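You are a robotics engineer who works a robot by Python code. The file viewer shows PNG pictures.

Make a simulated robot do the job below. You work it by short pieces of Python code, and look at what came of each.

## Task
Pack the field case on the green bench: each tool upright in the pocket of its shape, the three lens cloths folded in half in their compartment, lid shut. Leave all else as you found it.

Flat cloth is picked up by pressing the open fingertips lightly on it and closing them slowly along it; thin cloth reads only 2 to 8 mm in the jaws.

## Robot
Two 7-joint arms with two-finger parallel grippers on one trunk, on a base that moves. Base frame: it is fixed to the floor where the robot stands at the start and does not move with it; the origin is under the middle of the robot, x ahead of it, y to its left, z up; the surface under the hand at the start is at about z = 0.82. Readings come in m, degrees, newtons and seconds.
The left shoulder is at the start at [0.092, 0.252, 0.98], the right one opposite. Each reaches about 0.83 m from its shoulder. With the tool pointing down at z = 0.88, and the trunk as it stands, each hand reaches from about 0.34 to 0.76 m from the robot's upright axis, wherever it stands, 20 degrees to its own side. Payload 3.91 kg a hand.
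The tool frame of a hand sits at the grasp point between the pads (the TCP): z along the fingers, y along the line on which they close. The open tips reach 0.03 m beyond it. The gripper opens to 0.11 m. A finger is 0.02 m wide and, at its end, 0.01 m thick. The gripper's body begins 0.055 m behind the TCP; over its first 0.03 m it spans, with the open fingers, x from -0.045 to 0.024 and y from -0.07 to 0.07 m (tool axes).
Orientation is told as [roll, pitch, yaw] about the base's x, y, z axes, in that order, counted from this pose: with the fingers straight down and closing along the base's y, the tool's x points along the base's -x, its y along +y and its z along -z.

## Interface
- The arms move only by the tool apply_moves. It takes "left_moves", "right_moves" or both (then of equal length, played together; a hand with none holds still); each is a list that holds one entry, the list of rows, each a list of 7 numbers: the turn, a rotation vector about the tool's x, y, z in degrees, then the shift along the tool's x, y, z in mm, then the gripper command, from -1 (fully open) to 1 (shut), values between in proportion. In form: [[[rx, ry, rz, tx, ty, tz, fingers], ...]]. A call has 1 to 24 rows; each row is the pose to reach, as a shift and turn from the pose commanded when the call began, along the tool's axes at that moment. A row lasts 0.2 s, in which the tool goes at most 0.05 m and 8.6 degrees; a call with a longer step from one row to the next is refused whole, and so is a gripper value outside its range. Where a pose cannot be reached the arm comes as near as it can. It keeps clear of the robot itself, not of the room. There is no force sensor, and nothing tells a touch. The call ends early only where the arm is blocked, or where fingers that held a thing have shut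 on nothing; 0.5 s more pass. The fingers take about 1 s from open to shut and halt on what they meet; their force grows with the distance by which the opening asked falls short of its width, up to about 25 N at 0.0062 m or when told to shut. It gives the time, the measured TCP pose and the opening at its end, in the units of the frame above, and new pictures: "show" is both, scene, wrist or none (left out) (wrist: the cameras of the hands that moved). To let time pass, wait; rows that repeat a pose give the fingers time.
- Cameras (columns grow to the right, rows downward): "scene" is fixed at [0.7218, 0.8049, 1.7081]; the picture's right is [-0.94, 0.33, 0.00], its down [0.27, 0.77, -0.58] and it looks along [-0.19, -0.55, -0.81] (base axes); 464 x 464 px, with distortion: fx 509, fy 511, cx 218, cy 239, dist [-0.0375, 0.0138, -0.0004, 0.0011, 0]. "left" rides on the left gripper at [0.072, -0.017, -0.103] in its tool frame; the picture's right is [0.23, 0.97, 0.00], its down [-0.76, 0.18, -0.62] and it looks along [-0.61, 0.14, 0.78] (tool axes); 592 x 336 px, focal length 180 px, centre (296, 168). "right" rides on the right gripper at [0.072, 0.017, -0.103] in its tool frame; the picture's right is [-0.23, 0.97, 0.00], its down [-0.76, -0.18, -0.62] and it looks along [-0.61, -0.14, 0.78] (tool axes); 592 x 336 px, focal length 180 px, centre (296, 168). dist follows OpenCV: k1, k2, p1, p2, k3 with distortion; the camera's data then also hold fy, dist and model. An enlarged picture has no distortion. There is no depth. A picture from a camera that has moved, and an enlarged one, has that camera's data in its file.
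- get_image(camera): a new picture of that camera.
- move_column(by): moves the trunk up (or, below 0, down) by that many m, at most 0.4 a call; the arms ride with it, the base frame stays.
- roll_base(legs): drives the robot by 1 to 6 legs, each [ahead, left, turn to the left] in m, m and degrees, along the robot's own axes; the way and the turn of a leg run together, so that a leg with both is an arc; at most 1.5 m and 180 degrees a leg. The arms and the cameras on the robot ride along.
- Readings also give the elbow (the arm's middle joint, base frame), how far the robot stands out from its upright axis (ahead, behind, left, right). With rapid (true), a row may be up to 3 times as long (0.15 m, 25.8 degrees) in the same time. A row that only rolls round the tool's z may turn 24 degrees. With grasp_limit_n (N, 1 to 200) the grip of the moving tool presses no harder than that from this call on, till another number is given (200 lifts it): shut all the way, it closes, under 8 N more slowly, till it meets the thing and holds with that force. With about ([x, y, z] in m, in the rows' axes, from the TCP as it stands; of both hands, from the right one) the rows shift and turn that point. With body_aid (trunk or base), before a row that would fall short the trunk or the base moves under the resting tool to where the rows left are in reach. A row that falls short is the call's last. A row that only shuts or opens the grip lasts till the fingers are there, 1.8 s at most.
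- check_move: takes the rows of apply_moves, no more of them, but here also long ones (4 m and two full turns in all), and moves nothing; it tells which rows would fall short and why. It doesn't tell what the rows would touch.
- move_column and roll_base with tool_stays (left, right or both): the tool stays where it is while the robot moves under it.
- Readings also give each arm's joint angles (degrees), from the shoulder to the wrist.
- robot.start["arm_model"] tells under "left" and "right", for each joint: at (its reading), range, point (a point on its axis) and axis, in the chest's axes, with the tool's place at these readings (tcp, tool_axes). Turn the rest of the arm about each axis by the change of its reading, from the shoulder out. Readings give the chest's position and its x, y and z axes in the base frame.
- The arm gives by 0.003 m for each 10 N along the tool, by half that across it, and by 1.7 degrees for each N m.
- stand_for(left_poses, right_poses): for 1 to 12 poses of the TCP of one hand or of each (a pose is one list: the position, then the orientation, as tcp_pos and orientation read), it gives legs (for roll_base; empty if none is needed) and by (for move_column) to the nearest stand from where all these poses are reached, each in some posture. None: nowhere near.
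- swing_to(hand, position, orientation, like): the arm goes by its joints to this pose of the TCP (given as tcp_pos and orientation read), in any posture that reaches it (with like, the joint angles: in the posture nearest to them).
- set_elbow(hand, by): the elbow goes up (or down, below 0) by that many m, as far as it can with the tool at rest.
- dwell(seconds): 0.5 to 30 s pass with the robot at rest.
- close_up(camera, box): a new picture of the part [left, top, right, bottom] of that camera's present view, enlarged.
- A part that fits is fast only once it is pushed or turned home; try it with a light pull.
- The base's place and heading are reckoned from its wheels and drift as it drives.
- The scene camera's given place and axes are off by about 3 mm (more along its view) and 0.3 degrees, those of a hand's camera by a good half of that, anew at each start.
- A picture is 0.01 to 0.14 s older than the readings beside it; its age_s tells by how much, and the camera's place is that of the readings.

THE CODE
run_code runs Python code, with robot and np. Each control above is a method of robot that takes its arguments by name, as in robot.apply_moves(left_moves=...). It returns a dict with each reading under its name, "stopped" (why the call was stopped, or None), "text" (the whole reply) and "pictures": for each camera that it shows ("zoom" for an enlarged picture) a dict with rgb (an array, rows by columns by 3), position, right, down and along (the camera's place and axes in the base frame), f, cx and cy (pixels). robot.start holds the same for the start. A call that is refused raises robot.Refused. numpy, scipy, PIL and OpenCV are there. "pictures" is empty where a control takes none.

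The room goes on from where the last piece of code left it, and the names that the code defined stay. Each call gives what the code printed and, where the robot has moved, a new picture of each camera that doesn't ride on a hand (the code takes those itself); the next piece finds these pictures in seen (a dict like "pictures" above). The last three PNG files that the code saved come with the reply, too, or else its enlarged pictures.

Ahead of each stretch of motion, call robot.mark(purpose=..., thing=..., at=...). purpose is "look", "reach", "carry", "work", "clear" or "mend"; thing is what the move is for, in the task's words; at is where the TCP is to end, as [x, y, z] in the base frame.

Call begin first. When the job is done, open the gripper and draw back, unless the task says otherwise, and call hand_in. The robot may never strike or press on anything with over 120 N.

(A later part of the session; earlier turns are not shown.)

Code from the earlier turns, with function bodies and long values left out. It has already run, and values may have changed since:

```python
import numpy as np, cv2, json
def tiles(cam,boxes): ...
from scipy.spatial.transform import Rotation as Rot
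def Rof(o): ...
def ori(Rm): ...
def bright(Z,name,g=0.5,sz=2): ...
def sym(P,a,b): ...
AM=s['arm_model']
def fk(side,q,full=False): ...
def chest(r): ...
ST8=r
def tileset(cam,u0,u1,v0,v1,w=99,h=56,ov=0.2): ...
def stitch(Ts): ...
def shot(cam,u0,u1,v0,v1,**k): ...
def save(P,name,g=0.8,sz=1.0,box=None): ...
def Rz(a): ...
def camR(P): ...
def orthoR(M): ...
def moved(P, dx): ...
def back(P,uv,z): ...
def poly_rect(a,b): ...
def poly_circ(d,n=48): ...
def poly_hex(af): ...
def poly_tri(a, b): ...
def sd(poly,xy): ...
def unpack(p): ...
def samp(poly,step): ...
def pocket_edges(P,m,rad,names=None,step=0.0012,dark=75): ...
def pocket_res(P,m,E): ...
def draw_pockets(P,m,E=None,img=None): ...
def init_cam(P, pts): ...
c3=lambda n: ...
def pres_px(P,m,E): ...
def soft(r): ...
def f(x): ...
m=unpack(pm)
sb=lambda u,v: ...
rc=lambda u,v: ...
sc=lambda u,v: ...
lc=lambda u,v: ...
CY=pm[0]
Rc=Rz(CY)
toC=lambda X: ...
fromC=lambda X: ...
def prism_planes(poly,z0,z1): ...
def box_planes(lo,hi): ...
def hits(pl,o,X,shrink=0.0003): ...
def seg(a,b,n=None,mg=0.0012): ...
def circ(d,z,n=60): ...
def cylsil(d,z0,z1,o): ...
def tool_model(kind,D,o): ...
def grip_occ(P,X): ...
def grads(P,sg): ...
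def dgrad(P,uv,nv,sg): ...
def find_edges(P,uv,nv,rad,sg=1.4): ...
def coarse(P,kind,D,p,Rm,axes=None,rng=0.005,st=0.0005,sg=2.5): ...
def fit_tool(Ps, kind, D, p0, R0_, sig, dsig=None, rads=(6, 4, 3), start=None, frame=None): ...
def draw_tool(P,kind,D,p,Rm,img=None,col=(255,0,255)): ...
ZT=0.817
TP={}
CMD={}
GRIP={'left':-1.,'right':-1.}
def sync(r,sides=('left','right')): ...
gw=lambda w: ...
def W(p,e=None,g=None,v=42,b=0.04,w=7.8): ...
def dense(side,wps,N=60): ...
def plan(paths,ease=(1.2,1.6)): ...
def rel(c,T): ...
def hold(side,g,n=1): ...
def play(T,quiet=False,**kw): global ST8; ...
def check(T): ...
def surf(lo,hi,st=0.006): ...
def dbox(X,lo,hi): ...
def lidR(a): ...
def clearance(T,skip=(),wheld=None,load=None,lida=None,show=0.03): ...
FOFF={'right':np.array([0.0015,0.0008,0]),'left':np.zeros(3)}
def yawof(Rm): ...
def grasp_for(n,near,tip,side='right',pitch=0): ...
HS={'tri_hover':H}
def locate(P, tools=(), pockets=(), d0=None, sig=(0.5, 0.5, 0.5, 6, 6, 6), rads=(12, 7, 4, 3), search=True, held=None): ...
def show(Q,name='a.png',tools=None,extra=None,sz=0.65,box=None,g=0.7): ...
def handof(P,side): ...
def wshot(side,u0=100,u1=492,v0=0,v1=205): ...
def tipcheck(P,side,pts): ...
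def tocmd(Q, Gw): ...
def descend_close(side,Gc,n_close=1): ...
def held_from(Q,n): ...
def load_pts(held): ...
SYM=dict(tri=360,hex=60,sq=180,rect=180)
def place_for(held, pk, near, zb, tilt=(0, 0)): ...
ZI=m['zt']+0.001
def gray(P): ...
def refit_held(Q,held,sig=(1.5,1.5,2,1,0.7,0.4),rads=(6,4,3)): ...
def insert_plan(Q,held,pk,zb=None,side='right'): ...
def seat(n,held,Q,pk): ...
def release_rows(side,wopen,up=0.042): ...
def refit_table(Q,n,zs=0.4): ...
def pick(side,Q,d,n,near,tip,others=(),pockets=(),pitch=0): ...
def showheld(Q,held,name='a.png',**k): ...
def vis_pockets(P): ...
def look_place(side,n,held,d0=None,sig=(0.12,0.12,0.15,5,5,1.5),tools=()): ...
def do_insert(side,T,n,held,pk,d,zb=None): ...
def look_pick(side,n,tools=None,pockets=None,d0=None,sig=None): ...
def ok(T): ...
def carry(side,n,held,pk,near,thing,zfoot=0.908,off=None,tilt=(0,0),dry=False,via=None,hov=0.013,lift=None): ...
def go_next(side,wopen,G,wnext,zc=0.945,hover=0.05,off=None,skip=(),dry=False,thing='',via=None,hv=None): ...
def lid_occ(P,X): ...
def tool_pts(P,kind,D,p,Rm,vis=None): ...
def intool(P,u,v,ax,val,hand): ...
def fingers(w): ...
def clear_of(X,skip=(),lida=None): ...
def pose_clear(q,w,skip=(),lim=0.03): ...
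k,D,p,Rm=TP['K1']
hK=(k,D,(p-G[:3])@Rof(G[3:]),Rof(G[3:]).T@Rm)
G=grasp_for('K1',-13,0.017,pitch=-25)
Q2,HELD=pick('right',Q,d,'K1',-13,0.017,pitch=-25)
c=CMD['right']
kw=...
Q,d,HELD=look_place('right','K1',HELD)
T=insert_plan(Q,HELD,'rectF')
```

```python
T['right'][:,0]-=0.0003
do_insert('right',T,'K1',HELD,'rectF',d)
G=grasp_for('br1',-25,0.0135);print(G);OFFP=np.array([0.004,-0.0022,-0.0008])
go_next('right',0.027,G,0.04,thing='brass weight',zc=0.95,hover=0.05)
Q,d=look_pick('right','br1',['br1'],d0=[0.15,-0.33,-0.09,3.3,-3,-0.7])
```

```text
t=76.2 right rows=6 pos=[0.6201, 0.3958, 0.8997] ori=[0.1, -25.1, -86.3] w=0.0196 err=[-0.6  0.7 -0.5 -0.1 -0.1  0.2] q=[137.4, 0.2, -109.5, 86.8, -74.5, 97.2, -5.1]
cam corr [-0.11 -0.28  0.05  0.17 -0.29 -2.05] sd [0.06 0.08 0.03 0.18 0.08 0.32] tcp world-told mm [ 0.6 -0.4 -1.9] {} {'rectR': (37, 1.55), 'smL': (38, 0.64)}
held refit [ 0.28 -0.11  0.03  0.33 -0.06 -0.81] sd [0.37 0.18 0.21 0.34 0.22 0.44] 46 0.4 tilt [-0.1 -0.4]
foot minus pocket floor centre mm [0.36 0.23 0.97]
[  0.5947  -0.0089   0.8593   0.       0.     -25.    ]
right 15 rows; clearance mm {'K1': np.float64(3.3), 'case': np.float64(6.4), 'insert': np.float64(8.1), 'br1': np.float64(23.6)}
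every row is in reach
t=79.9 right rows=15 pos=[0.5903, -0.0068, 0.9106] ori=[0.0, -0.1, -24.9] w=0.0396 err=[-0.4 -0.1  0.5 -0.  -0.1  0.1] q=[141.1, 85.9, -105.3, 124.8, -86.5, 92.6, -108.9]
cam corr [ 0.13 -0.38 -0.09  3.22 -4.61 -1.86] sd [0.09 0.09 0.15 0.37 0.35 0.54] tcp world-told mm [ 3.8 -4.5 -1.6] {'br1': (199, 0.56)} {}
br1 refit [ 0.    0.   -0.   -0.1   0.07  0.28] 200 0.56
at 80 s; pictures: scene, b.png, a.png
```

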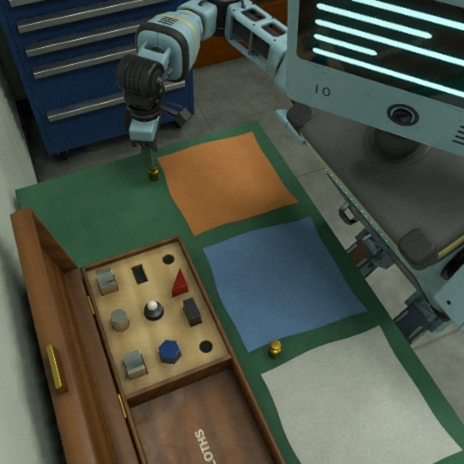

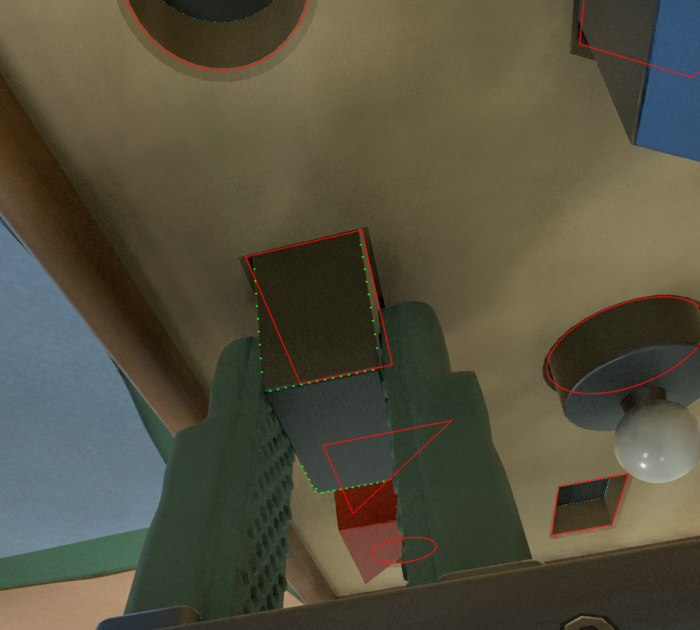

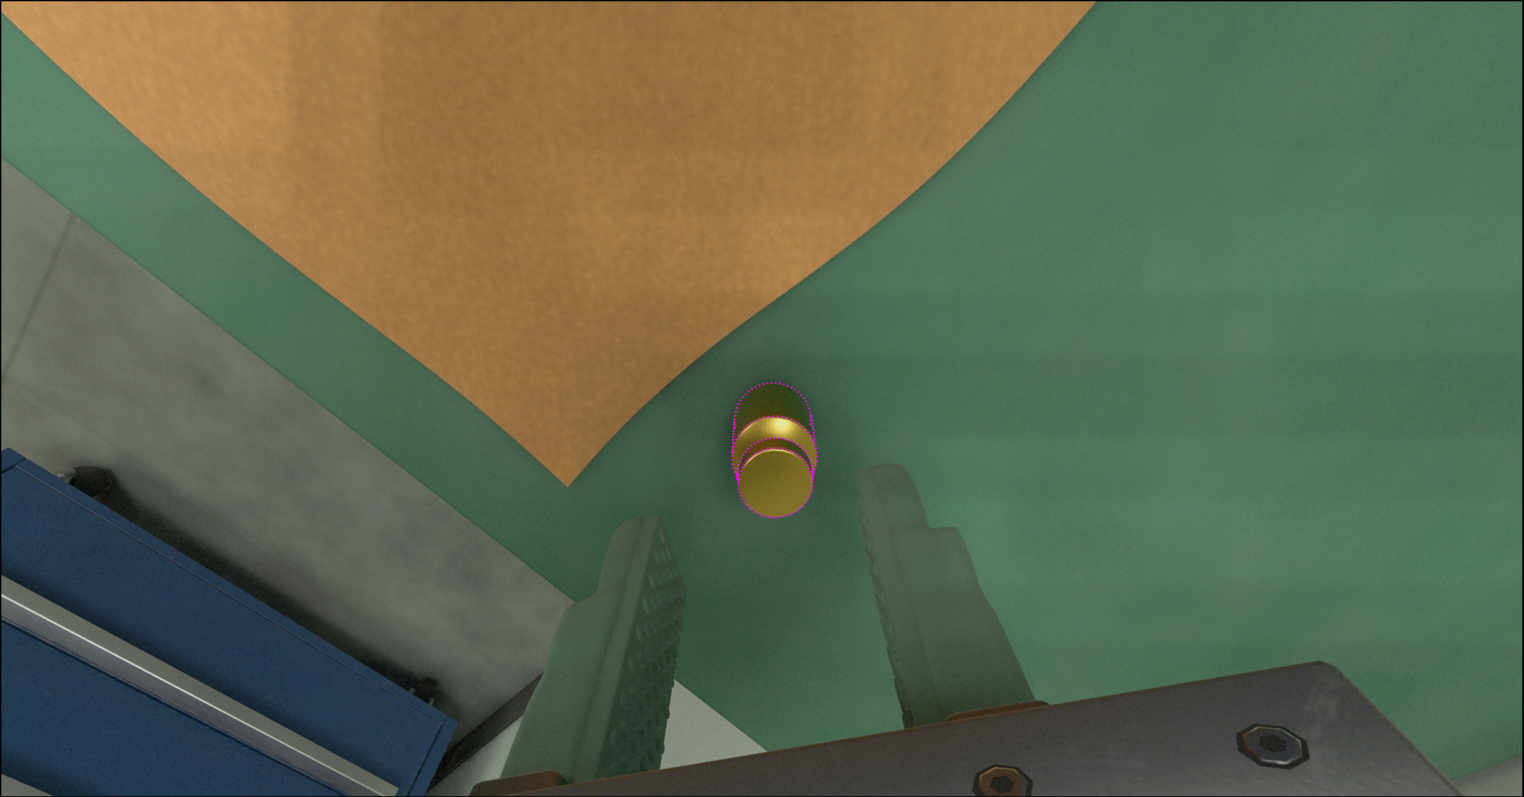

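```python
Q2,HELD=pick('right',Q,d,'br1',-25,0.0135);showheld(Q2,HELD,'c.png',tools=[],box=(700,300,1700,1200),sz=0.7)
assert 0.019<ST8['right_grip_width']<0.023
carry('right','br1',HELD,'smR',-12,'brass weight',off=np.array([0.003,0.0,-0.0008]),zfoot=0.897)
Q,d,HELD=look_place('right','br1',HELD)
T=insert_plan(Q,HELD,'smR');clearance(T,wheld=0.022)
```

```text
grasp [  0.5946  -0.0088   0.8596   0.       0.     -25.    ] cmd [  0.5917  -0.0043   0.8612   0.       0.     -24.9532]
t=81.6 right rows=5 pos=[0.5911, -0.0044, 0.8611] ori=[0.0, -0.1, -25.0] w=0.0209 err=[-0.6 -0.1 -0.1 -0.  -0.1 -0. ] q=[134.7, 85.4, -108.2, 124.8, -92.1, 85.2, -108.3]
held refit [ 0.18  0.57  0.    0.44 -0.18 -0.23] sd [0.14 0.14 0.01 0.12 0.09 0.23] 125 0.62 tilt [ 0.6 -0.1]
held [0.0015 0.0004 0.043 ]
hover [  0.6284   0.2507   0.9174   0.       0.     -12.    ]
right 11 rows; clearance mm {'bench': np.float64(1.4), 'insert': np.float64(14.0), 'tri': np.float64(16.0), 'case': np.float64(16.8)}
every row is in reach
t=84.3 right rows=11 pos=[0.6277, 0.2517, 0.9177] ori=[0.1, -0.1, -11.8] w=0.0209 err=[-0.7  1.   0.3  0.1 -0.1  0.2] q=[138.5, 40.1, -104.6, 115.5, -79.8, 81.3, -87.8]
cam corr [ 0.22 -0.34 -0.03  2.2  -1.91 -0.64] sd [0.12 0.12 0.15 0.63 0.45 1.42] tcp world-told mm [ 2.8 -1.6 -0.4] {} {'smR': (17, 0.08)}
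held refit [ 0.02  0.05 -0.    0.14  0.1  -0.02] sd [0.14 0.14 0.01 0.11 0.09 0.21] 121 0.55 tilt [ 0.7 -0. ]
foot now [0.6288 0.251  0.8741] shift mm [  1.25   0.39 -24.31] dyaw 0 tilt [ 0.7 -0. ]
right 6 rows; clearance mm {'insert': np.float64(2.5), 'case': np.float64(9.5), 'tri': np.float64(14.9)}
at 84 s; pictures: scene, c.png, a.png
```

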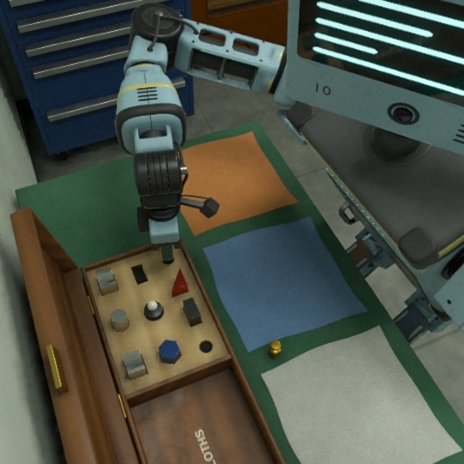

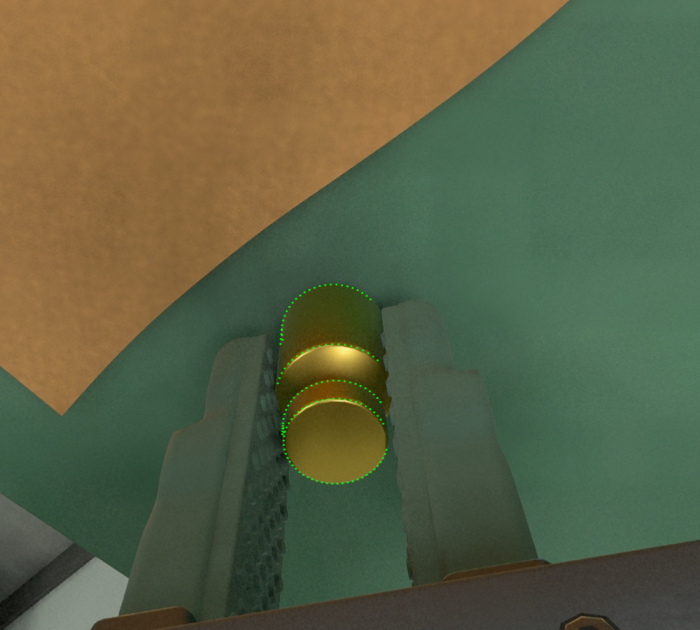

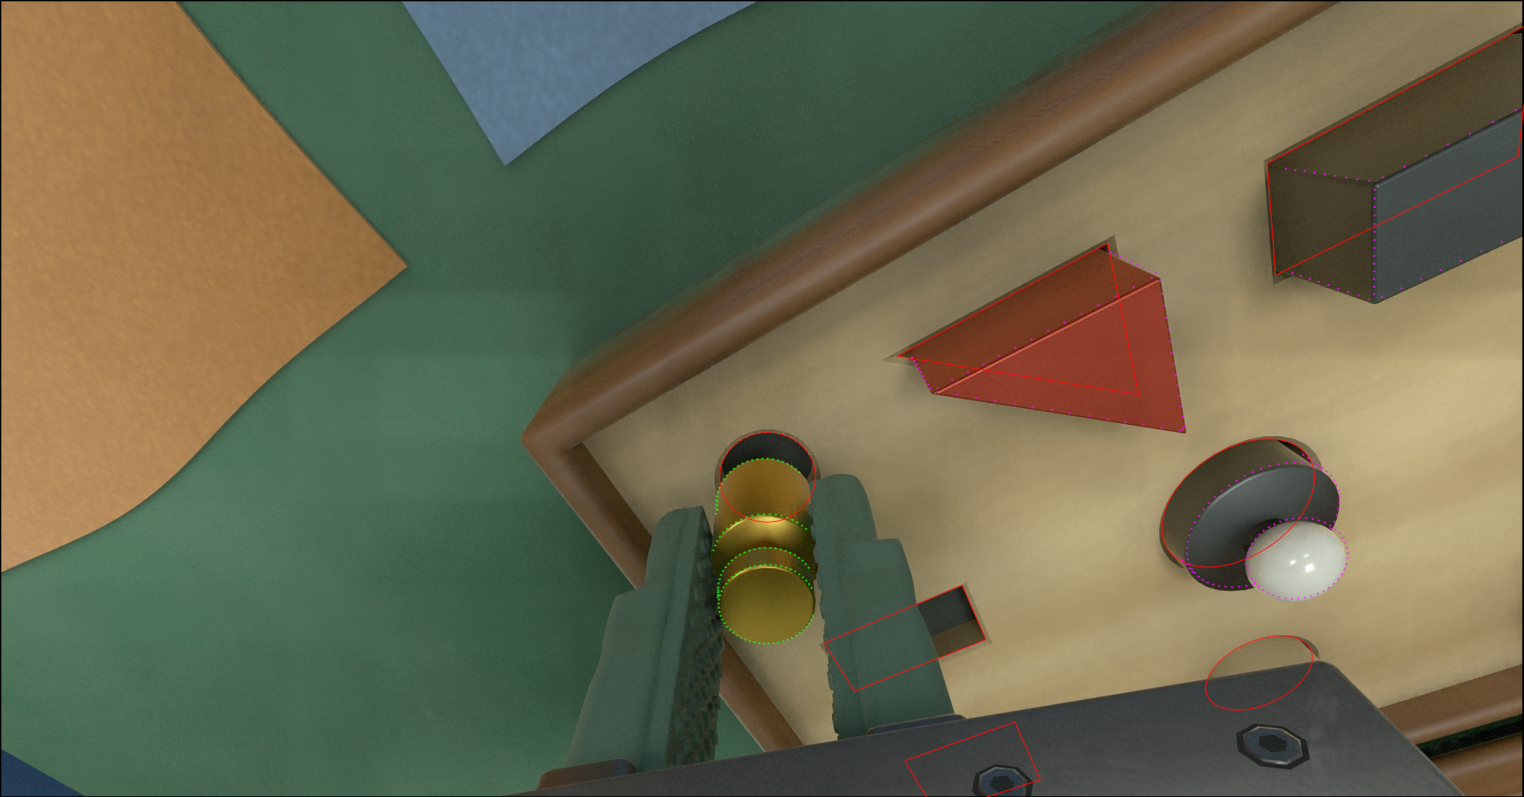

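```python
do_insert('right',T,'br1',HELD,'smR',d)
kK,DK,pK,RK=TP['K2'];polyK=poly_rect(DK[1]/1000,DK[2]/1000)@RK[:2,:2].T+pK[:2]
def side_pose(delta,tau,over,ztip,gap=0.003):
    hdg=CY+90-delta;a=np.array([np.cos(np.radians(hdg)),np.sin(np.radians(hdg))]);n=np.array([-a[1],a[0]])
    iL=np.argmax(polyK@n);al=polyK[iL]@a+over
    dense_=samp(polyK,0.0005)[0];dense_=np.vstack([dense_,polyK]);sel=dense_[dense_@a<=al+0.01*np.sin(np.radians(tau))]
    hi,lo=(sel@n).max(),(sel@n).min();tip=np.r_[a*al+n*(hi+lo)/2,ztip];e=np.array([0,90-tau,hdg-180])
    return np.r_[tip-Rof(e)@[0,0,0.03],e],hi-lo,np.r_[a,0]
def true_clear(q,w,skip=(),lim=0.03): return pose_clear(q,w,skip,lim)
res=[]
for delta in(5,10,15,20,25,30):
  for tau in(15,20,25,30):
    for over in(0.008,0.012,0.016):
      for zt_ in(0.832,0.835,0.838,0.841,0.844):
        q,wd,a=side_pose(delta,tau,over,zt_);c_=pose_clear(q,wd+0.006,[n for n in TP]);res.append((min(c_.values()),delta,tau,over,zt_,round(wd*1000,1),c_))
for ov in(0.008,0.012,0.016):
    for r_ in sorted([r_ for r_ in res if r_[3]==ov],key=lambda r_:-r_[0])[:7]: print(r_)
```

```text
t=85.9 right rows=6 pos=[0.6287, 0.2512, 0.893] ori=[0.1, -0.1, -11.8] w=0.0209 err=[-1.   0.1 -0.1  0.1 -0.1  0.2] q=[135.8, 40.0, -105.9, 115.6, -82.9, 79.4, -87.4]
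cam corr [ 0.22 -0.34 -0.03  2.2  -1.91 -0.64] sd [0.1 0.1 0.1 0.7 0.7 0.7] tcp world-told mm [ 2.8 -1.6 -0.4] {} {}
held refit [-0.5  -0.29  0.   -0.67  0.06  0.65] sd [0.48 0.34 0.01 0.29 0.33 0.3 ] 108 0.82 tilt [ 0.3 -0.4]
foot minus pocket floor centre mm [ 0.38 -0.83 -0.09]
(6.4, 5, 15, 0.008, 0.844, np.float64(32.0), {'wall': 6.4, 'case': 7.9, 'bench': 7.9, 'lid': 8.7, 'insert': 11.1})
(5.6, 5, 20, 0.008, 0.835, np.float64(32.9), {'wall': 5.6, 'case': 7.9, 'bench': 8.3, 'insert': 11.1, 'lid': 13.4})
(5.6, 5, 20, 0.008, 0.838, np.float64(32.9), {'wall': 5.6, 'case': 7.9, 'lid': 10.6, 'insert': 11.1, 'bench': 11.3})
(5.6, 5, 20, 0.008, 0.841, np.float64(32.9), {'wall': 5.6, 'lid': 7.9, 'case': 7.9, 'insert': 11.1, 'bench': 14.3})
(5.4, 5, 20, 0.008, 0.844, np.float64(32.9), {'lid': 5.4, 'wall': 5.6, 'case': 7.9, 'insert': 11.1, 'bench': 17.3})
(5.4, 10, 25, 0.008, 0.832, np.float64(30.5), {'case': 5.4, 'bench': 5.9, 'insert': 8.6, 'wall': 12.3, 'lid': 12.3})
(5.4, 10, 25, 0.008, 0.835, np.float64(30.5), {'case': 5.4, 'insert': 8.6, 'bench': 8.9, 'lid': 9.7, 'wall': 12.3})
(5.3, 10, 15, 0.012, 0.844, np.float64(31.8), {'case': 5.3, 'lid': 7.9, 'bench': 7.9, 'insert': 8.6, 'wall': 12.5})
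(5.3, 10, 20, 0.012, 0.832, np.float64(32.3), {'bench': 5.3, 'case': 5.3, 'insert': 8.6, 'wall': 11.5, 'lid': 15.1})
(5.3, 10, 20, 0.012, 0.835, np.float64(32.3), {'case': 5.3, 'bench': 8.3, 'insert': 8.6, 'wall': 11.5, 'lid': 12.3})
(5.3, 10, 20, 0.012, 0.838, np.float64(32.3), {'case': 5.3, 'insert': 8.6, 'lid': 9.5, 'bench': 11.3, 'wall': 11.5})
(5.3, 10, 20, 0.012, 0.841, np.float64(32.3), {'case': 5.3, 'lid': 6.9, 'insert': 8.6, 'wall': 11.5, 'bench': 14.3})
(5.3, 10, 25, 0.012, 0.832, np.float64(32.9), {'case': 5.3, 'bench': 5.9, 'insert': 8.7, 'wall': 10.4, 'lid': 10.8})
(5.3, 10, 25, 0.012, 0.835, np.float64(32.9), {'case': 5.3, 'lid': 8.2, 'insert': 8.7, 'bench': 8.9, 'wall': 10.4})
(5.3, 10, 15, 0.016, 0.844, np.float64(34.5), {'case': 5.3, 'lid': 6.9, 'bench': 7.9, 'insert': 8.6, 'wall': 10.5})
(5.3, 10, 20, 0.016, 0.832, np.float64(35.0), {'bench': 5.3, 'case': 5.3, 'insert': 8.6, 'wall': 9.5, 'lid': 13.7})
(5.3, 10, 20, 0.016, 0.835, np.float64(35.0), {'case': 5.3, 'bench': 8.3, 'insert': 8.6, 'wall': 9.5, 'lid': 11.0})
(5.3, 10, 20, 0.016, 0.838, np.float64(35.0), {'case': 5.3, 'lid': 8.4, 'insert': 8.6, 'wall': 9.5, 'bench': 11.3})
(5.3, 10, 20, 0.016, 0.841, np.float64(35.0), {'case': 5.3, 'lid': 5.7, 'insert': 8.6, 'wall': 9.5, 'bench': 14.3})
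(5.3, 10, 25, 0.016, 0.832, np.float64(35.5), {'case': 5.3, 'bench': 5.9, 'wall': 8.4, 'insert': 8.6, 'lid': 9.1})
(5.3, 10, 25, 0.016, 0.835, np.float64(35.5), {'case': 5.3, 'lid': 6.3, 'wall': 8.4, 'insert': 8.6, 'bench': 8.9})
at 86 s; pictures: scene, b.png
```

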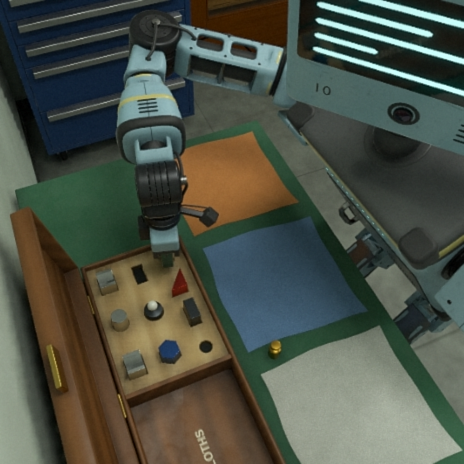

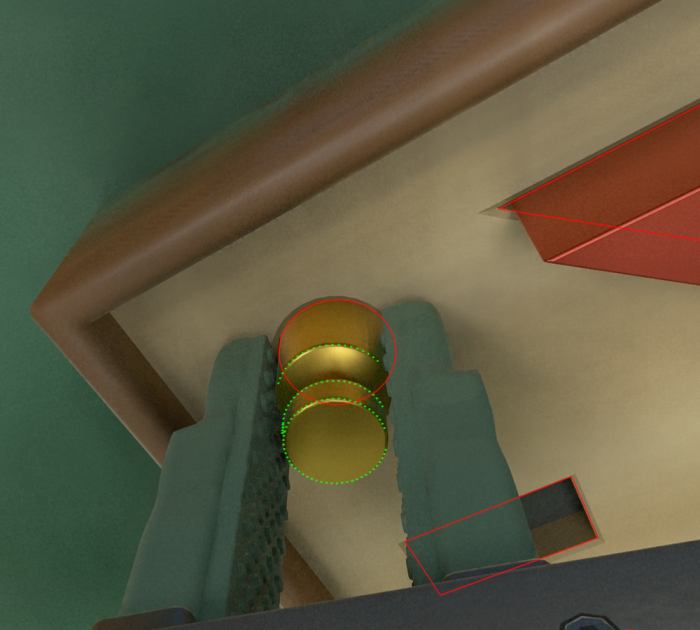

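```python
def ik_path(side,T,q0=None,ch=None):
    c,C=chest(ST8) if ch is None else ch;C=orthoR(C);q=np.array(ST8[side+'_joint angles'] if q0 is None else q0,float);lo,hi=np.array(AM[side]['range']).T;out=[]
    for row in T:
        pd=(row[:3]-c)@C;Rd=C.T@Rof(row[3:6])
        for it in range(60):
            P,A,pts,axs=fk(side,q,True);e=np.r_[pd-P,0.3*Rot.from_matrix(Rd@orthoR(A).T).as_rotvec()]
            if np.linalg.norm(e)<2e-4: break
            J=np.r_[np.cross(axs,P-pts).T,0.3*axs.T];e*=min(1,0.03/np.linalg.norm(e))
            dq=J.T@np.linalg.solve(J@J.T+1e-4*np.eye(6),e);blk=((q<=lo)&(dq<0))|((q>=hi)&(dq>0))
            if blk.any(): J[:,blk]=0;dq=J.T@np.linalg.solve(J@J.T+1e-4*np.eye(6),e)
            q=np.clip(q+np.degrees(dq),lo,hi)
        out.append((q.copy(),c+C@pts[3],np.linalg.norm(e)))
    return out
GS,wS,aS=side_pose(10,20,0.009,0.838);print(GS,wS,aS)
OFFS=np.array([0.004,-0.001,0])
PRE=GS[:3]-OFFS-0.05*aS+[0,0,0.012]
c=CMD['right'].copy();g0=GRIP['right'];GRIP['right']=gw(0.029)
T=plan({'right':[W(c[:3]+[0,0,0.03],v=30,b=0.008),W(np.r_[c[:2],0.955],g=gw(0.029),b=0.025),W([0.74,0.14,0.945],[0,30,-70],gw(wS+0.008),b=0.06),W(PRE-0.035*aS+[-0.005,0,0.03],GS[3:],b=0.02),W(PRE,v=22)]},ease=(1.0,1.5))
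T['right']=np.vstack([np.r_[c,gw(0.029)],T['right']]);GRIP['right']=g0
clearance(T);TT_=np.vstack([T['right'],np.r_[GS,0]]);check({'right':TT_})
for q,el,e in ik_path('right',TT_)[::2]: print(q.round(0),el.round(3),round(e,4))
```

```text
[  0.8379   0.227    0.8483   0.      70.     -96.5018] 0.030503643218540155 [0.1132 0.9936 0.    ]
right 20 rows; clearance mm {'insert': np.float64(2.5), 'br1': np.float64(3.4), 'case': np.float64(6.1), 'tri': np.float64(13.6), 'lid': np.float64(17.0), 'bench': np.float64(23.3), 'wall': np.float64(25.5), 'K2': np.float64(25.7)}
every row is in reach
[ 136.   40. -106.  115.  -83.   80.  -87.] [ 0.551 -0.043  1.135] 0.0
[ 140.   40. -103.  114.  -77.   84.  -89.] [ 0.544 -0.045  1.158] 0.0001
[ 140.   43. -103.  106.  -70.   86.  -86.] [ 0.536 -0.06   1.152] 0.0001
[ 138.   46. -103.   98.  -65.   86.  -84.] [ 0.529 -0.075  1.14 ] 0.0001
[ 136.   50. -102.   91.  -60.   85.  -81.] [ 0.521 -0.09   1.128] 0.0001
[ 132.   52. -101.   84.  -54.   81.  -79.] [ 0.515 -0.101  1.112] 0.0001
[127.  54. -99.  78. -46.  76. -79.] [ 0.511 -0.108  1.091] 0.0
[119.  55. -95.  72. -36.  70. -83.] [ 0.509 -0.111  1.064] 0.0
[110.  54. -90.  67. -24.  63. -90.] [ 0.508 -0.108  1.031] 0.0
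[105.  49. -88.  63. -20.  59. -95.] [ 0.52  -0.087  1.007] 0.0
[104.  42. -88.  60. -21.  55. -94.] [ 0.539 -0.054  0.996] 0.0
at 86 s; pictures: scene
```

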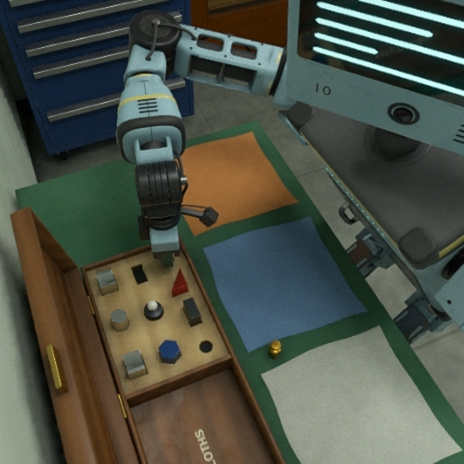

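```python
robot.mark(purpose='reach',thing='second black block behind the case',at=list(map(float,GS[:3])))
play(T);print(ST8['right_elbow'])
H=wshot('right',60,530);HS['K2_hover']=H
show(moved(H,[0.2,-0.3,-0.09,4,-1,0]),g=0.55,sz=0.55)
```

```text
t=90.6 right rows=20 pos=[0.8279, 0.1784, 0.86] ori=[0.7, 69.8, -95.9] w=0.0389 err=[-0.4  0.  -0.3 -0.2 -0.2 -0.1] q=[103.7, 48.4, -86.4, 63.1, -21.6, 58.3, -94.5]
[0.5212, -0.0839, 1.003]
at 91 s; pictures: scene, a.png
```

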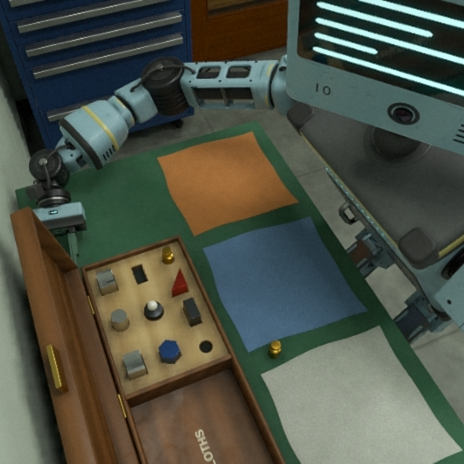

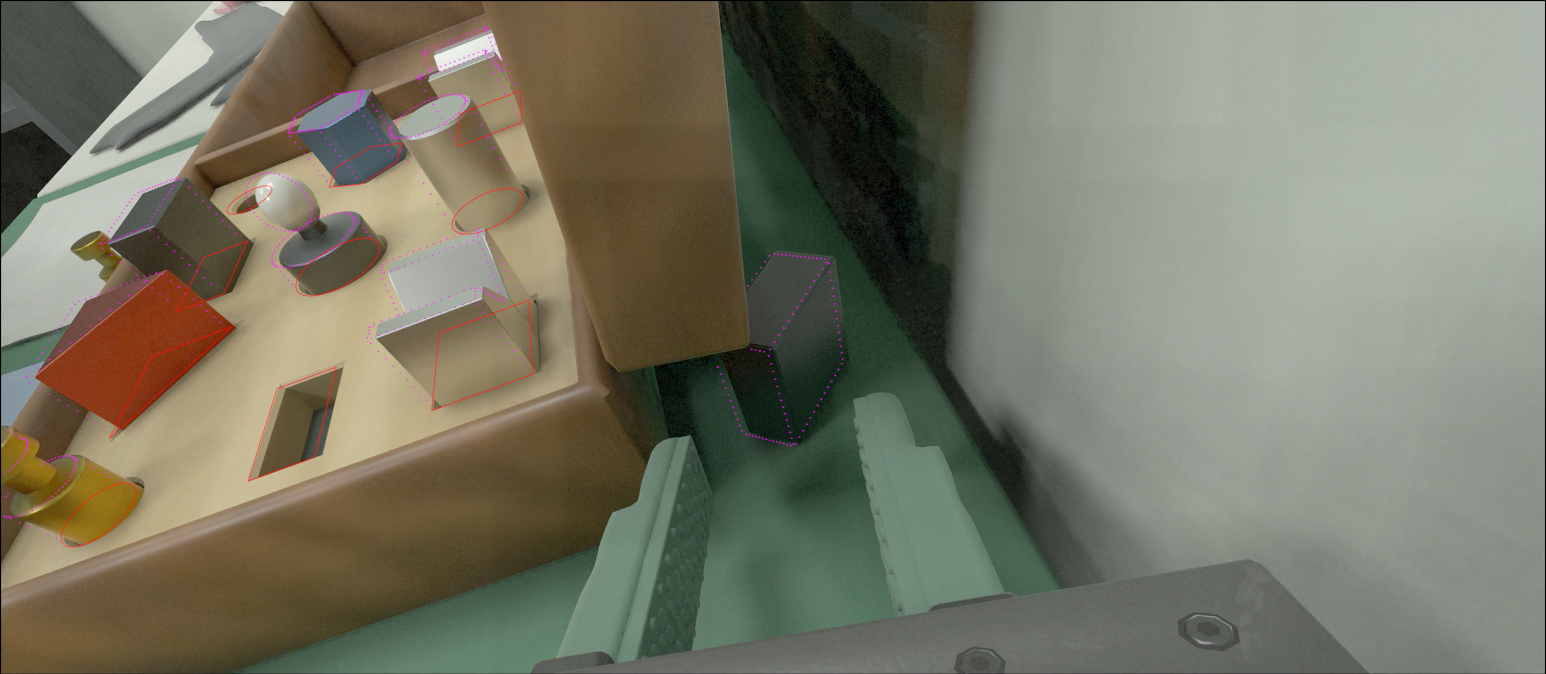

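```python
Q,d=locate(H,['tri','ball','K1','hex','K2','br1'],['rectR'],d0=[0.2,-0.3,-0.09,3,-1,0],sig=(0.15,0.15,0.15,5,5,2))
refit_table(Q,'K2');print(toC(TP['K2'][2]),yawof(TP['K2'][3]));show(Q,g=0.55,sz=0.9,box=(0,100,1700,1100))
kK,DK,pK,RK=TP['K2'];polyK=poly_rect(DK[1]/1000,DK[2]/1000)@RK[:2,:2].T+pK[:2]
GS,wS,aS=side_pose(10,20,0.009,0.838);print(GS,wS,pose_clear(GS,0.0389))
hp,hR=Q['hand'][:2];print(hp,ori(hR),np.degrees(Rot.from_matrix(hR@Rof(CMD['right'][3:]).T).as_rotvec()))
```

```text
cam corr [ 0.25 -0.03  0.16  2.85 -0.46 -0.43] sd [0.03 0.04 0.04 0.17 0.17 0.14] tcp world-told mm [ 2.7 -0.  -0.1] {'tri': (59, 0.99), 'ball': (111, 1.05), 'K1': (79, 0.88), 'hex': (112, 0.94), 'K2': (87, 1.12), 'br1': (79, 1.17)} {'rectR': (47, 2.15)}
K2 refit [ 0.    0.    0.72 -0.31 -0.16  0.49] 90 0.51
[ 0.1511 -0.1075  0.8175] -37.4785525581302
[  0.8375   0.2266   0.8483   0.      70.     -96.5018] 0.030090990866920575 {'K2': 3.6, 'case': 3.8, 'insert': 7.1, 'lid': 10.9, 'bench': 11.3, 'wall': 13.3, 'V1': 29.5}
[0.8303 0.1781 0.8593] [  0.7285  69.8389 -95.8508] [-0.1871 -0.2313 -0.0333]
at 91 s; pictures: a.png
```

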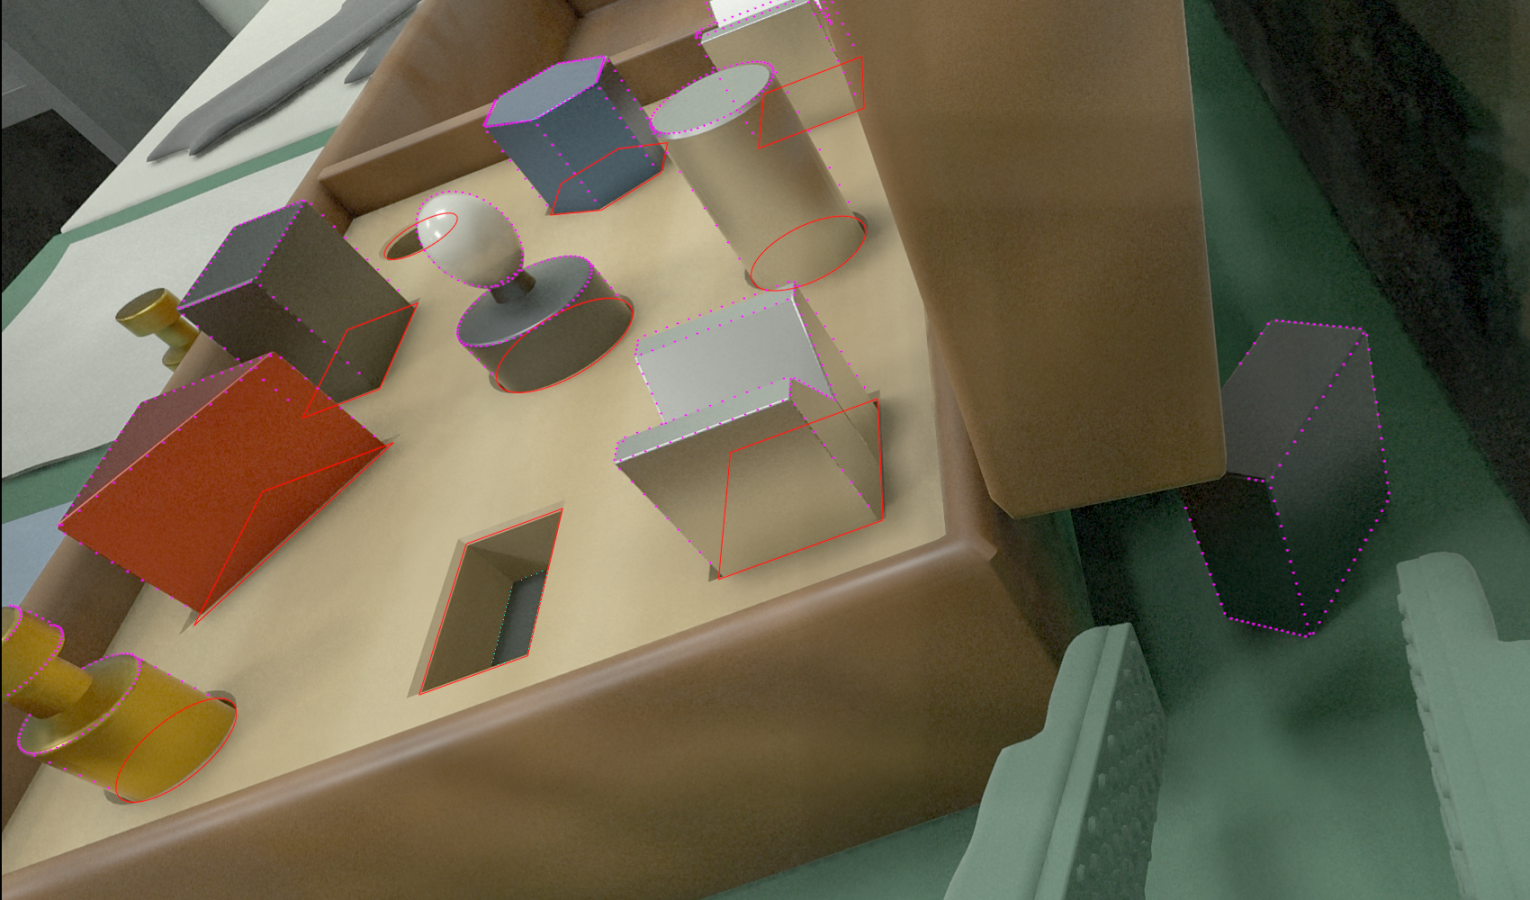

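```python
c=CMD['right'].copy();off=hp-c[:3];Gc=GS[:3]-Rof(GS[3:])@FOFF['right']-off;print(off,Gc)
T=plan({'right':[W(Gc-0.03*aS+[0.001,0,0.002],v=16,b=0.01),W(Gc,v=12)]},ease=(0.8,1.4))
Tw={'right':T['right']+np.r_[off+Rof(GS[3:])@FOFF['right'],0,0,0,0]};clearance(Tw)
T['right']=np.vstack([T['right'],np.r_[Gc,GS[3:],1.]]);ok(T);play(T)
H2=wshot('right',60,530);HS['K2_grasp']=H2
Q2,d2=locate(H2,['ball','hex','K1'],[],d0=d,sig=(0.1,0.1,0.1,1,1,1),search=False)
HELD=refit_held(Q2,held_from(Q2,'K2'),sig=(3,3,3,1,2,2),rads=(12,8,5,3));showheld(Q2,HELD,g=0.55,sz=0.9,box=(400,100,2000,1200))
```

```text
[ 0.002  -0.0002 -0.0009] [0.8346 0.2266 0.8482]
right 5 rows; clearance mm {'K2': np.float64(3.0), 'case': np.float64(4.0), 'insert': np.float64(7.3), 'lid': np.float64(10.9), 'bench': np.float64(11.3), 'wall': np.float64(13.3), 'V1': np.float64(29.6)}
every row is in reach
t=92.6 right rows=6 pos=[0.8343, 0.2265, 0.8482] ori=[-0.4, 69.9, -97.0] w=0.0196 err=[-0.3 -0.1 -0.  -0.1  0.1 -0.1] q=[103.7, 43.1, -88.0, 62.2, -21.0, 53.7, -94.0]
cam corr [ 0.28 -0.05  0.27  2.59  0.73 -0.85] sd [0.05 0.06 0.07 0.46 0.41 0.39] tcp world-told mm [ 2.3  1.2 -0.5] {'ball': (102, 1.53), 'hex': (113, 0.54), 'K1': (59, 1.03)} {}
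held refit [-0.07 -0.71 -0.12 -0.04 -0.39 -1.13] sd [1.58 1.62 1.1  0.68 0.83 1.02] 18 1.25 tilt [-0.1  0.7]
at 93 s; pictures: scene, a.png
```

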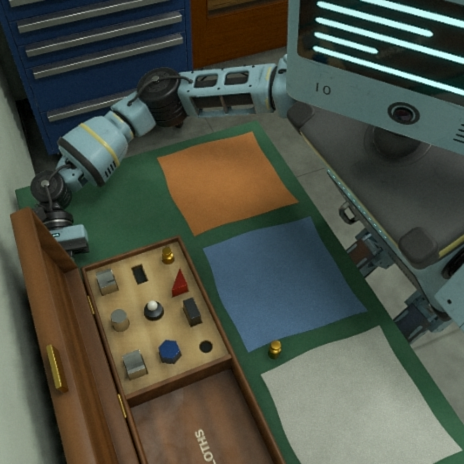

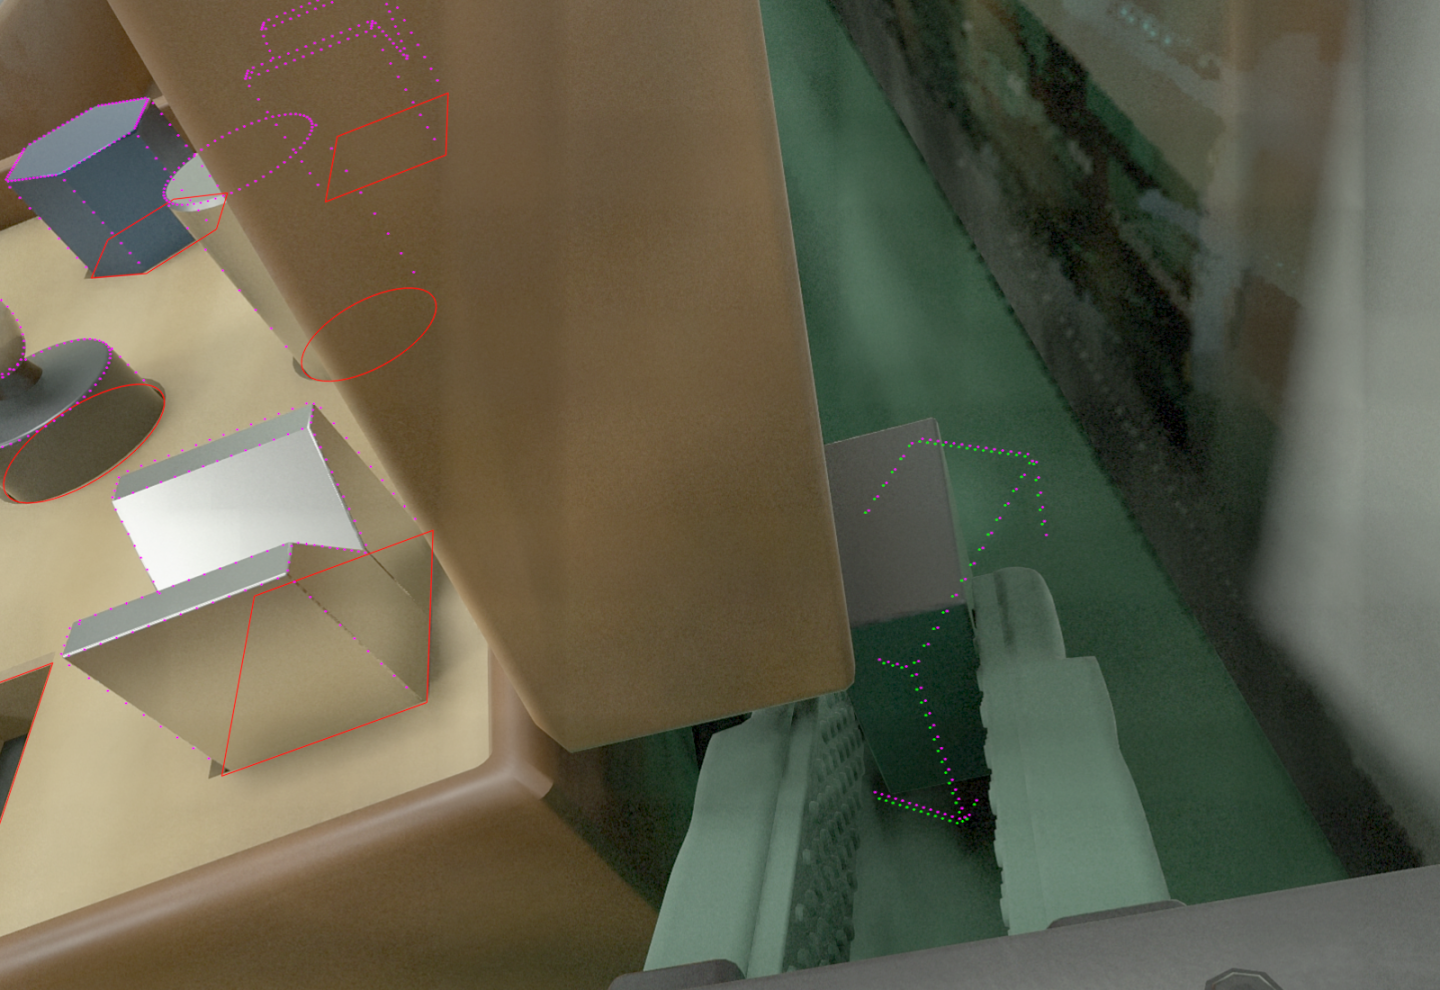

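```python
hp,hR=Q2['hand'][:2];k,D,p,Rm=TP['K2']
tipw=hp+hR@(FOFF['right']+[0,0,0.03]);p0=np.r_[(tipw+aS*0.011)[:2],ZT];Rn=Rz(np.degrees(np.arctan2(aS[1],aS[0]))-90)
p1=coarse(Q2,k,D,p0,Rn,rng=0.008);TP['K2']=(k,D,p1,Rn);print((p1-tipw)@aS)
HELD=refit_held(Q2,held_from(Q2,'K2'),sig=(1,1,1,0.5,1,2),rads=(8,5,3));print(HELD[2],(hp+hR@HELD[2]-tipw)@aS);showheld(Q2,HELD,g=0.55,sz=1.2,box=(1100,400,1800,1100),tools=[])
def reloc(key,pockets,d0,held=None):
    P=HS[key];return locate(P,[],pockets,d0=d0,search=False,sig=(0.12,0.12,0.15,3,3,1.5),rads=(5,4,3))[0]
_TP=dict(TP);TP={}
Qa=reloc('cyl_place',['big','rectR'],[0.19,-0.33,-0.11,2.41,-0.14,-0.16]);Qb=reloc('ball_place',['rectR','rectF','smR','smL'],[0.23,-0.24,-0.11,2.51,-0.57,-0.32])
Qc=reloc('K1_place',['rectR','smL'],[0.07,-0.34,-0.01,0.33,-0.36,-0.95]);Qd=reloc('V2_place',['cyl','sqR','big'],[0.15,-0.41,-0.03,1.25,-0.07,-0.76])
TP=_TP
for n,Ps in dict(tri=[Qb],hex=[Qa,Qb,Qd,Qc],V2=[Qa,Qb],V1=[Qa,Qc],ball=[Qc],cyl=[Qc]).items():
    k,D,p,Rm=TP[n];D_,p2,R2_,info=fit_tool(Ps,k,D,p,Rm,[.01,.01,1.5 if k in SYM else .01,0.6,0.6,0.3],rads=(7,4,3));print(n,info['x'].round(2),info['n'],round(info['med'],2));TP[n]=(k,D,p2,R2_)
```

```text
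0.009453030619197472
held refit [ 0.48 -1.32  0.14  0.26 -0.01 -2.46] sd [0.21 0.16 0.21 0.13 0.14 0.32] 60 0.47 tilt [0.4 1.3]
[-0.0153  0.0005  0.0436] 0.007230413541998697
cam corr [ 0.21 -0.33 -0.13  2.41 -0.15 -0.07] sd [0.09 0.11 0.05 0.3  0.26 0.24] tcp world-told mm [ 2.9 -0.   0.4] {} {'big': (37, 0.18), 'rectR': (81, 0.04)}
cam corr [ 0.23 -0.22 -0.11  2.57 -0.59 -0.28] sd [0.07 0.06 0.03 0.17 0.26 0.12] tcp world-told mm [ 2.9 -0.4 -0. ] {} {'rectR': (74, 0.16), 'rectF': (65, 0.09), 'smR': (35, 0.35), 'smL': (13, 0.21)}
cam corr [-0.24 -0.38  0.08  0.06 -0.3  -2.7 ] sd [0.07 0.1  0.03 0.28 0.13 0.4 ] tcp world-told mm [ 0.6 -0.6 -2.3] {} {'rectR': (55, 0.63), 'smL': (24, 0.56)}
cam corr [ 0.17 -0.4  -0.07  1.41 -0.01 -0.65] sd [0.06 0.08 0.04 0.29 0.16 0.33] tcp world-told mm [ 2.1  0.2 -0.2] {} {'cyl': (37, 0.31), 'sqR': (78, 0.44), 'big': (39, 0.2)}
tri [-0.    0.    0.03  0.26 -0.    0.37] 69 0.92
hex [-0.    0.    0.13  0.51 -0.02  0.47] 294 0.73
V2 [-0.    0.    0.15  0.98 -0.59 -0.41] 208 0.65
V1 [ 0.   -0.    0.22  0.64 -1.09 -0.7 ] 213 0.89
ball [-0.    0.    0.    0.18 -0.34 -0.24] 102 1.09
cyl [-0.   -0.   -0.   -0.39  0.56 -0.31] 46 0.67
at 93 s; pictures: a.png
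```

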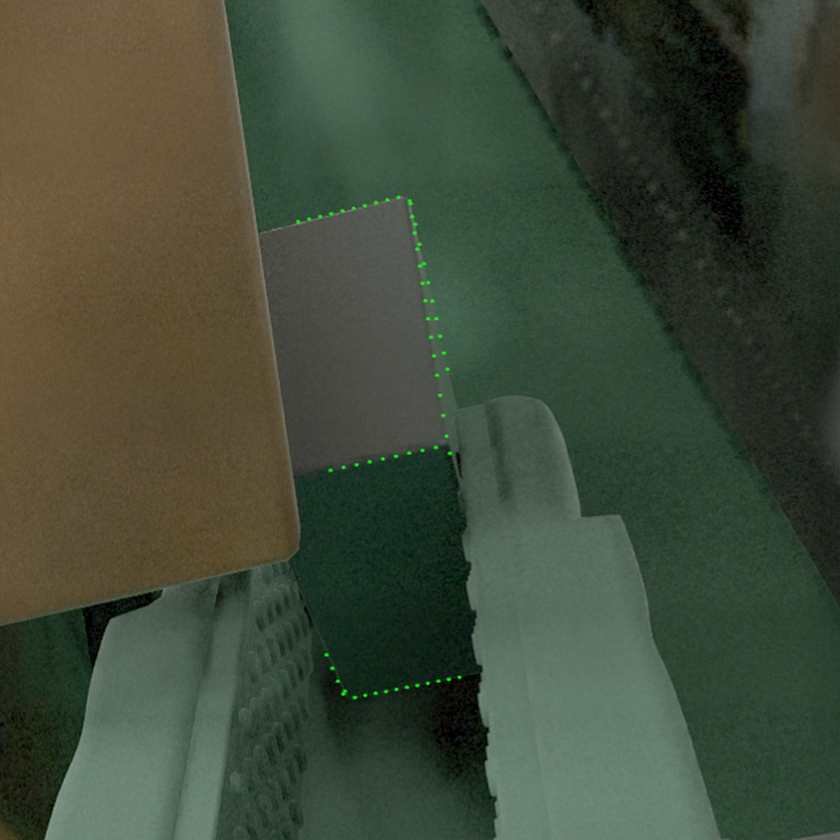

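```python
offK=np.array([0.0022,-0.0005,-0.0008])
Ph=place_for(HELD,'rectR',-86.5,ZI+0.019,(0,70));print(Ph);Pin=place_for(HELD,'rectR',-86.5,m['zf']+0.0035,(0,70));print(pose_clear(Pin,0.027,['K2']))
Ph[:3]-=offK;c=CMD['right'].copy();yC=Rc[:,1]
T=plan({'right':[W(c[:3]+[0,0,0.003],v=8,b=0.002),W(c[:3]-0.082*aS+[0,0,0.004],v=22,b=0.012),W(Ph[:3]-0.085*yC+[0.02,0,0.010],Ph[3:],v=36,b=0.022),W(Ph[:3]-0.01*yC+[0,0,0.010],v=28,b=0.01),W(Ph[:3],v=18)]})
Tw={'right':T['right']+np.r_[offK+Rof(GS[3:])@FOFF['right'],0,0,0,0]};clearance(Tw,skip=['K2'],wheld=0.0196,load=load_pts(HELD)-FOFF['right'])
TT_=np.vstack([T['right'],np.r_[Pin,1]]);ok({'right':TT_})
for q,el,e in ik_path('right',TT_)[::3]: print(q.round(0),el.round(3),round(e,4))
```

```text
[  0.6941   0.2307   0.9089   0.      70.     -87.0157]
{'case': 0.8, 'insert': 1.3, 'V1': 22.0, 'br1': 28.6}
right 13 rows; clearance mm {'bench': np.float64(0.6), 'lid': np.float64(7.7), 'case': np.float64(10.6), 'wall': np.float64(13.6), 'insert': np.float64(13.9), 'V1': np.float64(23.1)}
every row is in reach
[104.  43. -88.  62. -21.  54. -94.] [ 0.536 -0.06   0.998] 0.0
[103.  49. -87.  61. -20.  60. -97.] [ 0.519 -0.086  1.001] 0.0
[106.  61. -88.  79. -21.  61. -93.] [ 0.477 -0.137  1.026] 0.0
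[108.  66. -88.  96. -24.  54. -87.] [ 0.457 -0.155  1.04 ] 0.0
[108.  63. -90. 101. -26.  46. -85.] [ 0.471 -0.144  1.034] 0.0
at 93 s; pictures: scene
```

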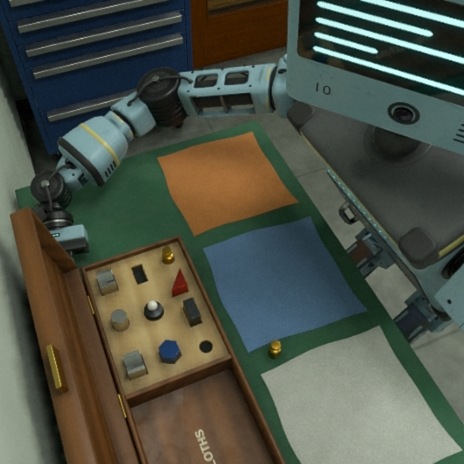

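```python
robot.mark(purpose='carry',thing='second black block',at=list(map(float,Pin[:3])))
play(T);TP.pop('K2')
H=wshot('right',60,530);HS['K2_place']=H
Q,d=locate(H,['V1','tri','ball','br1','cyl'],['rectR'],held=HELD,d0=[0.25,-0.1,0.1,2.6,-0.5,-0.5],sig=(0.15,0.15,0.15,4,4,1.5))
HELD=refit_held(Q,HELD,sig=(1,2,1,0.5,1,1),rads=(9,6,4,3));showheld(Q,HELD,g=0.6,sz=0.6)
```

```text
t=95.7 right rows=13 pos=[0.6912, 0.2313, 0.9092] ori=[0.6, 70.0, -86.5] w=0.0196 err=[-0.7  0.1 -0.5  0.  -0.2 -0. ] q=[108.7, 62.7, -90.7, 101.0, -25.8, 45.7, -85.5]
cam corr [ 0.12 -0.    0.17  2.29 -0.76 -0.45] sd [0.07 0.08 0.06 0.32 0.18 0.22] tcp world-told mm [ 2.1 -0.6 -0.3] {'V1': (49, 1.01), 'tri': (60, 0.62), 'ball': (77, 1.11), 'br1': (113, 0.97), 'cyl': (48, 1.36)} {'rectR': (16, 0.64)}
held refit [ 0.42 -0.89 -0.59 -0.09  0.17 -0.39] sd [0.18 0.13 0.19 0.12 0.14 0.24] 83 0.58 tilt [-0.6  2.3]
at 96 s; pictures: scene, a.png
```

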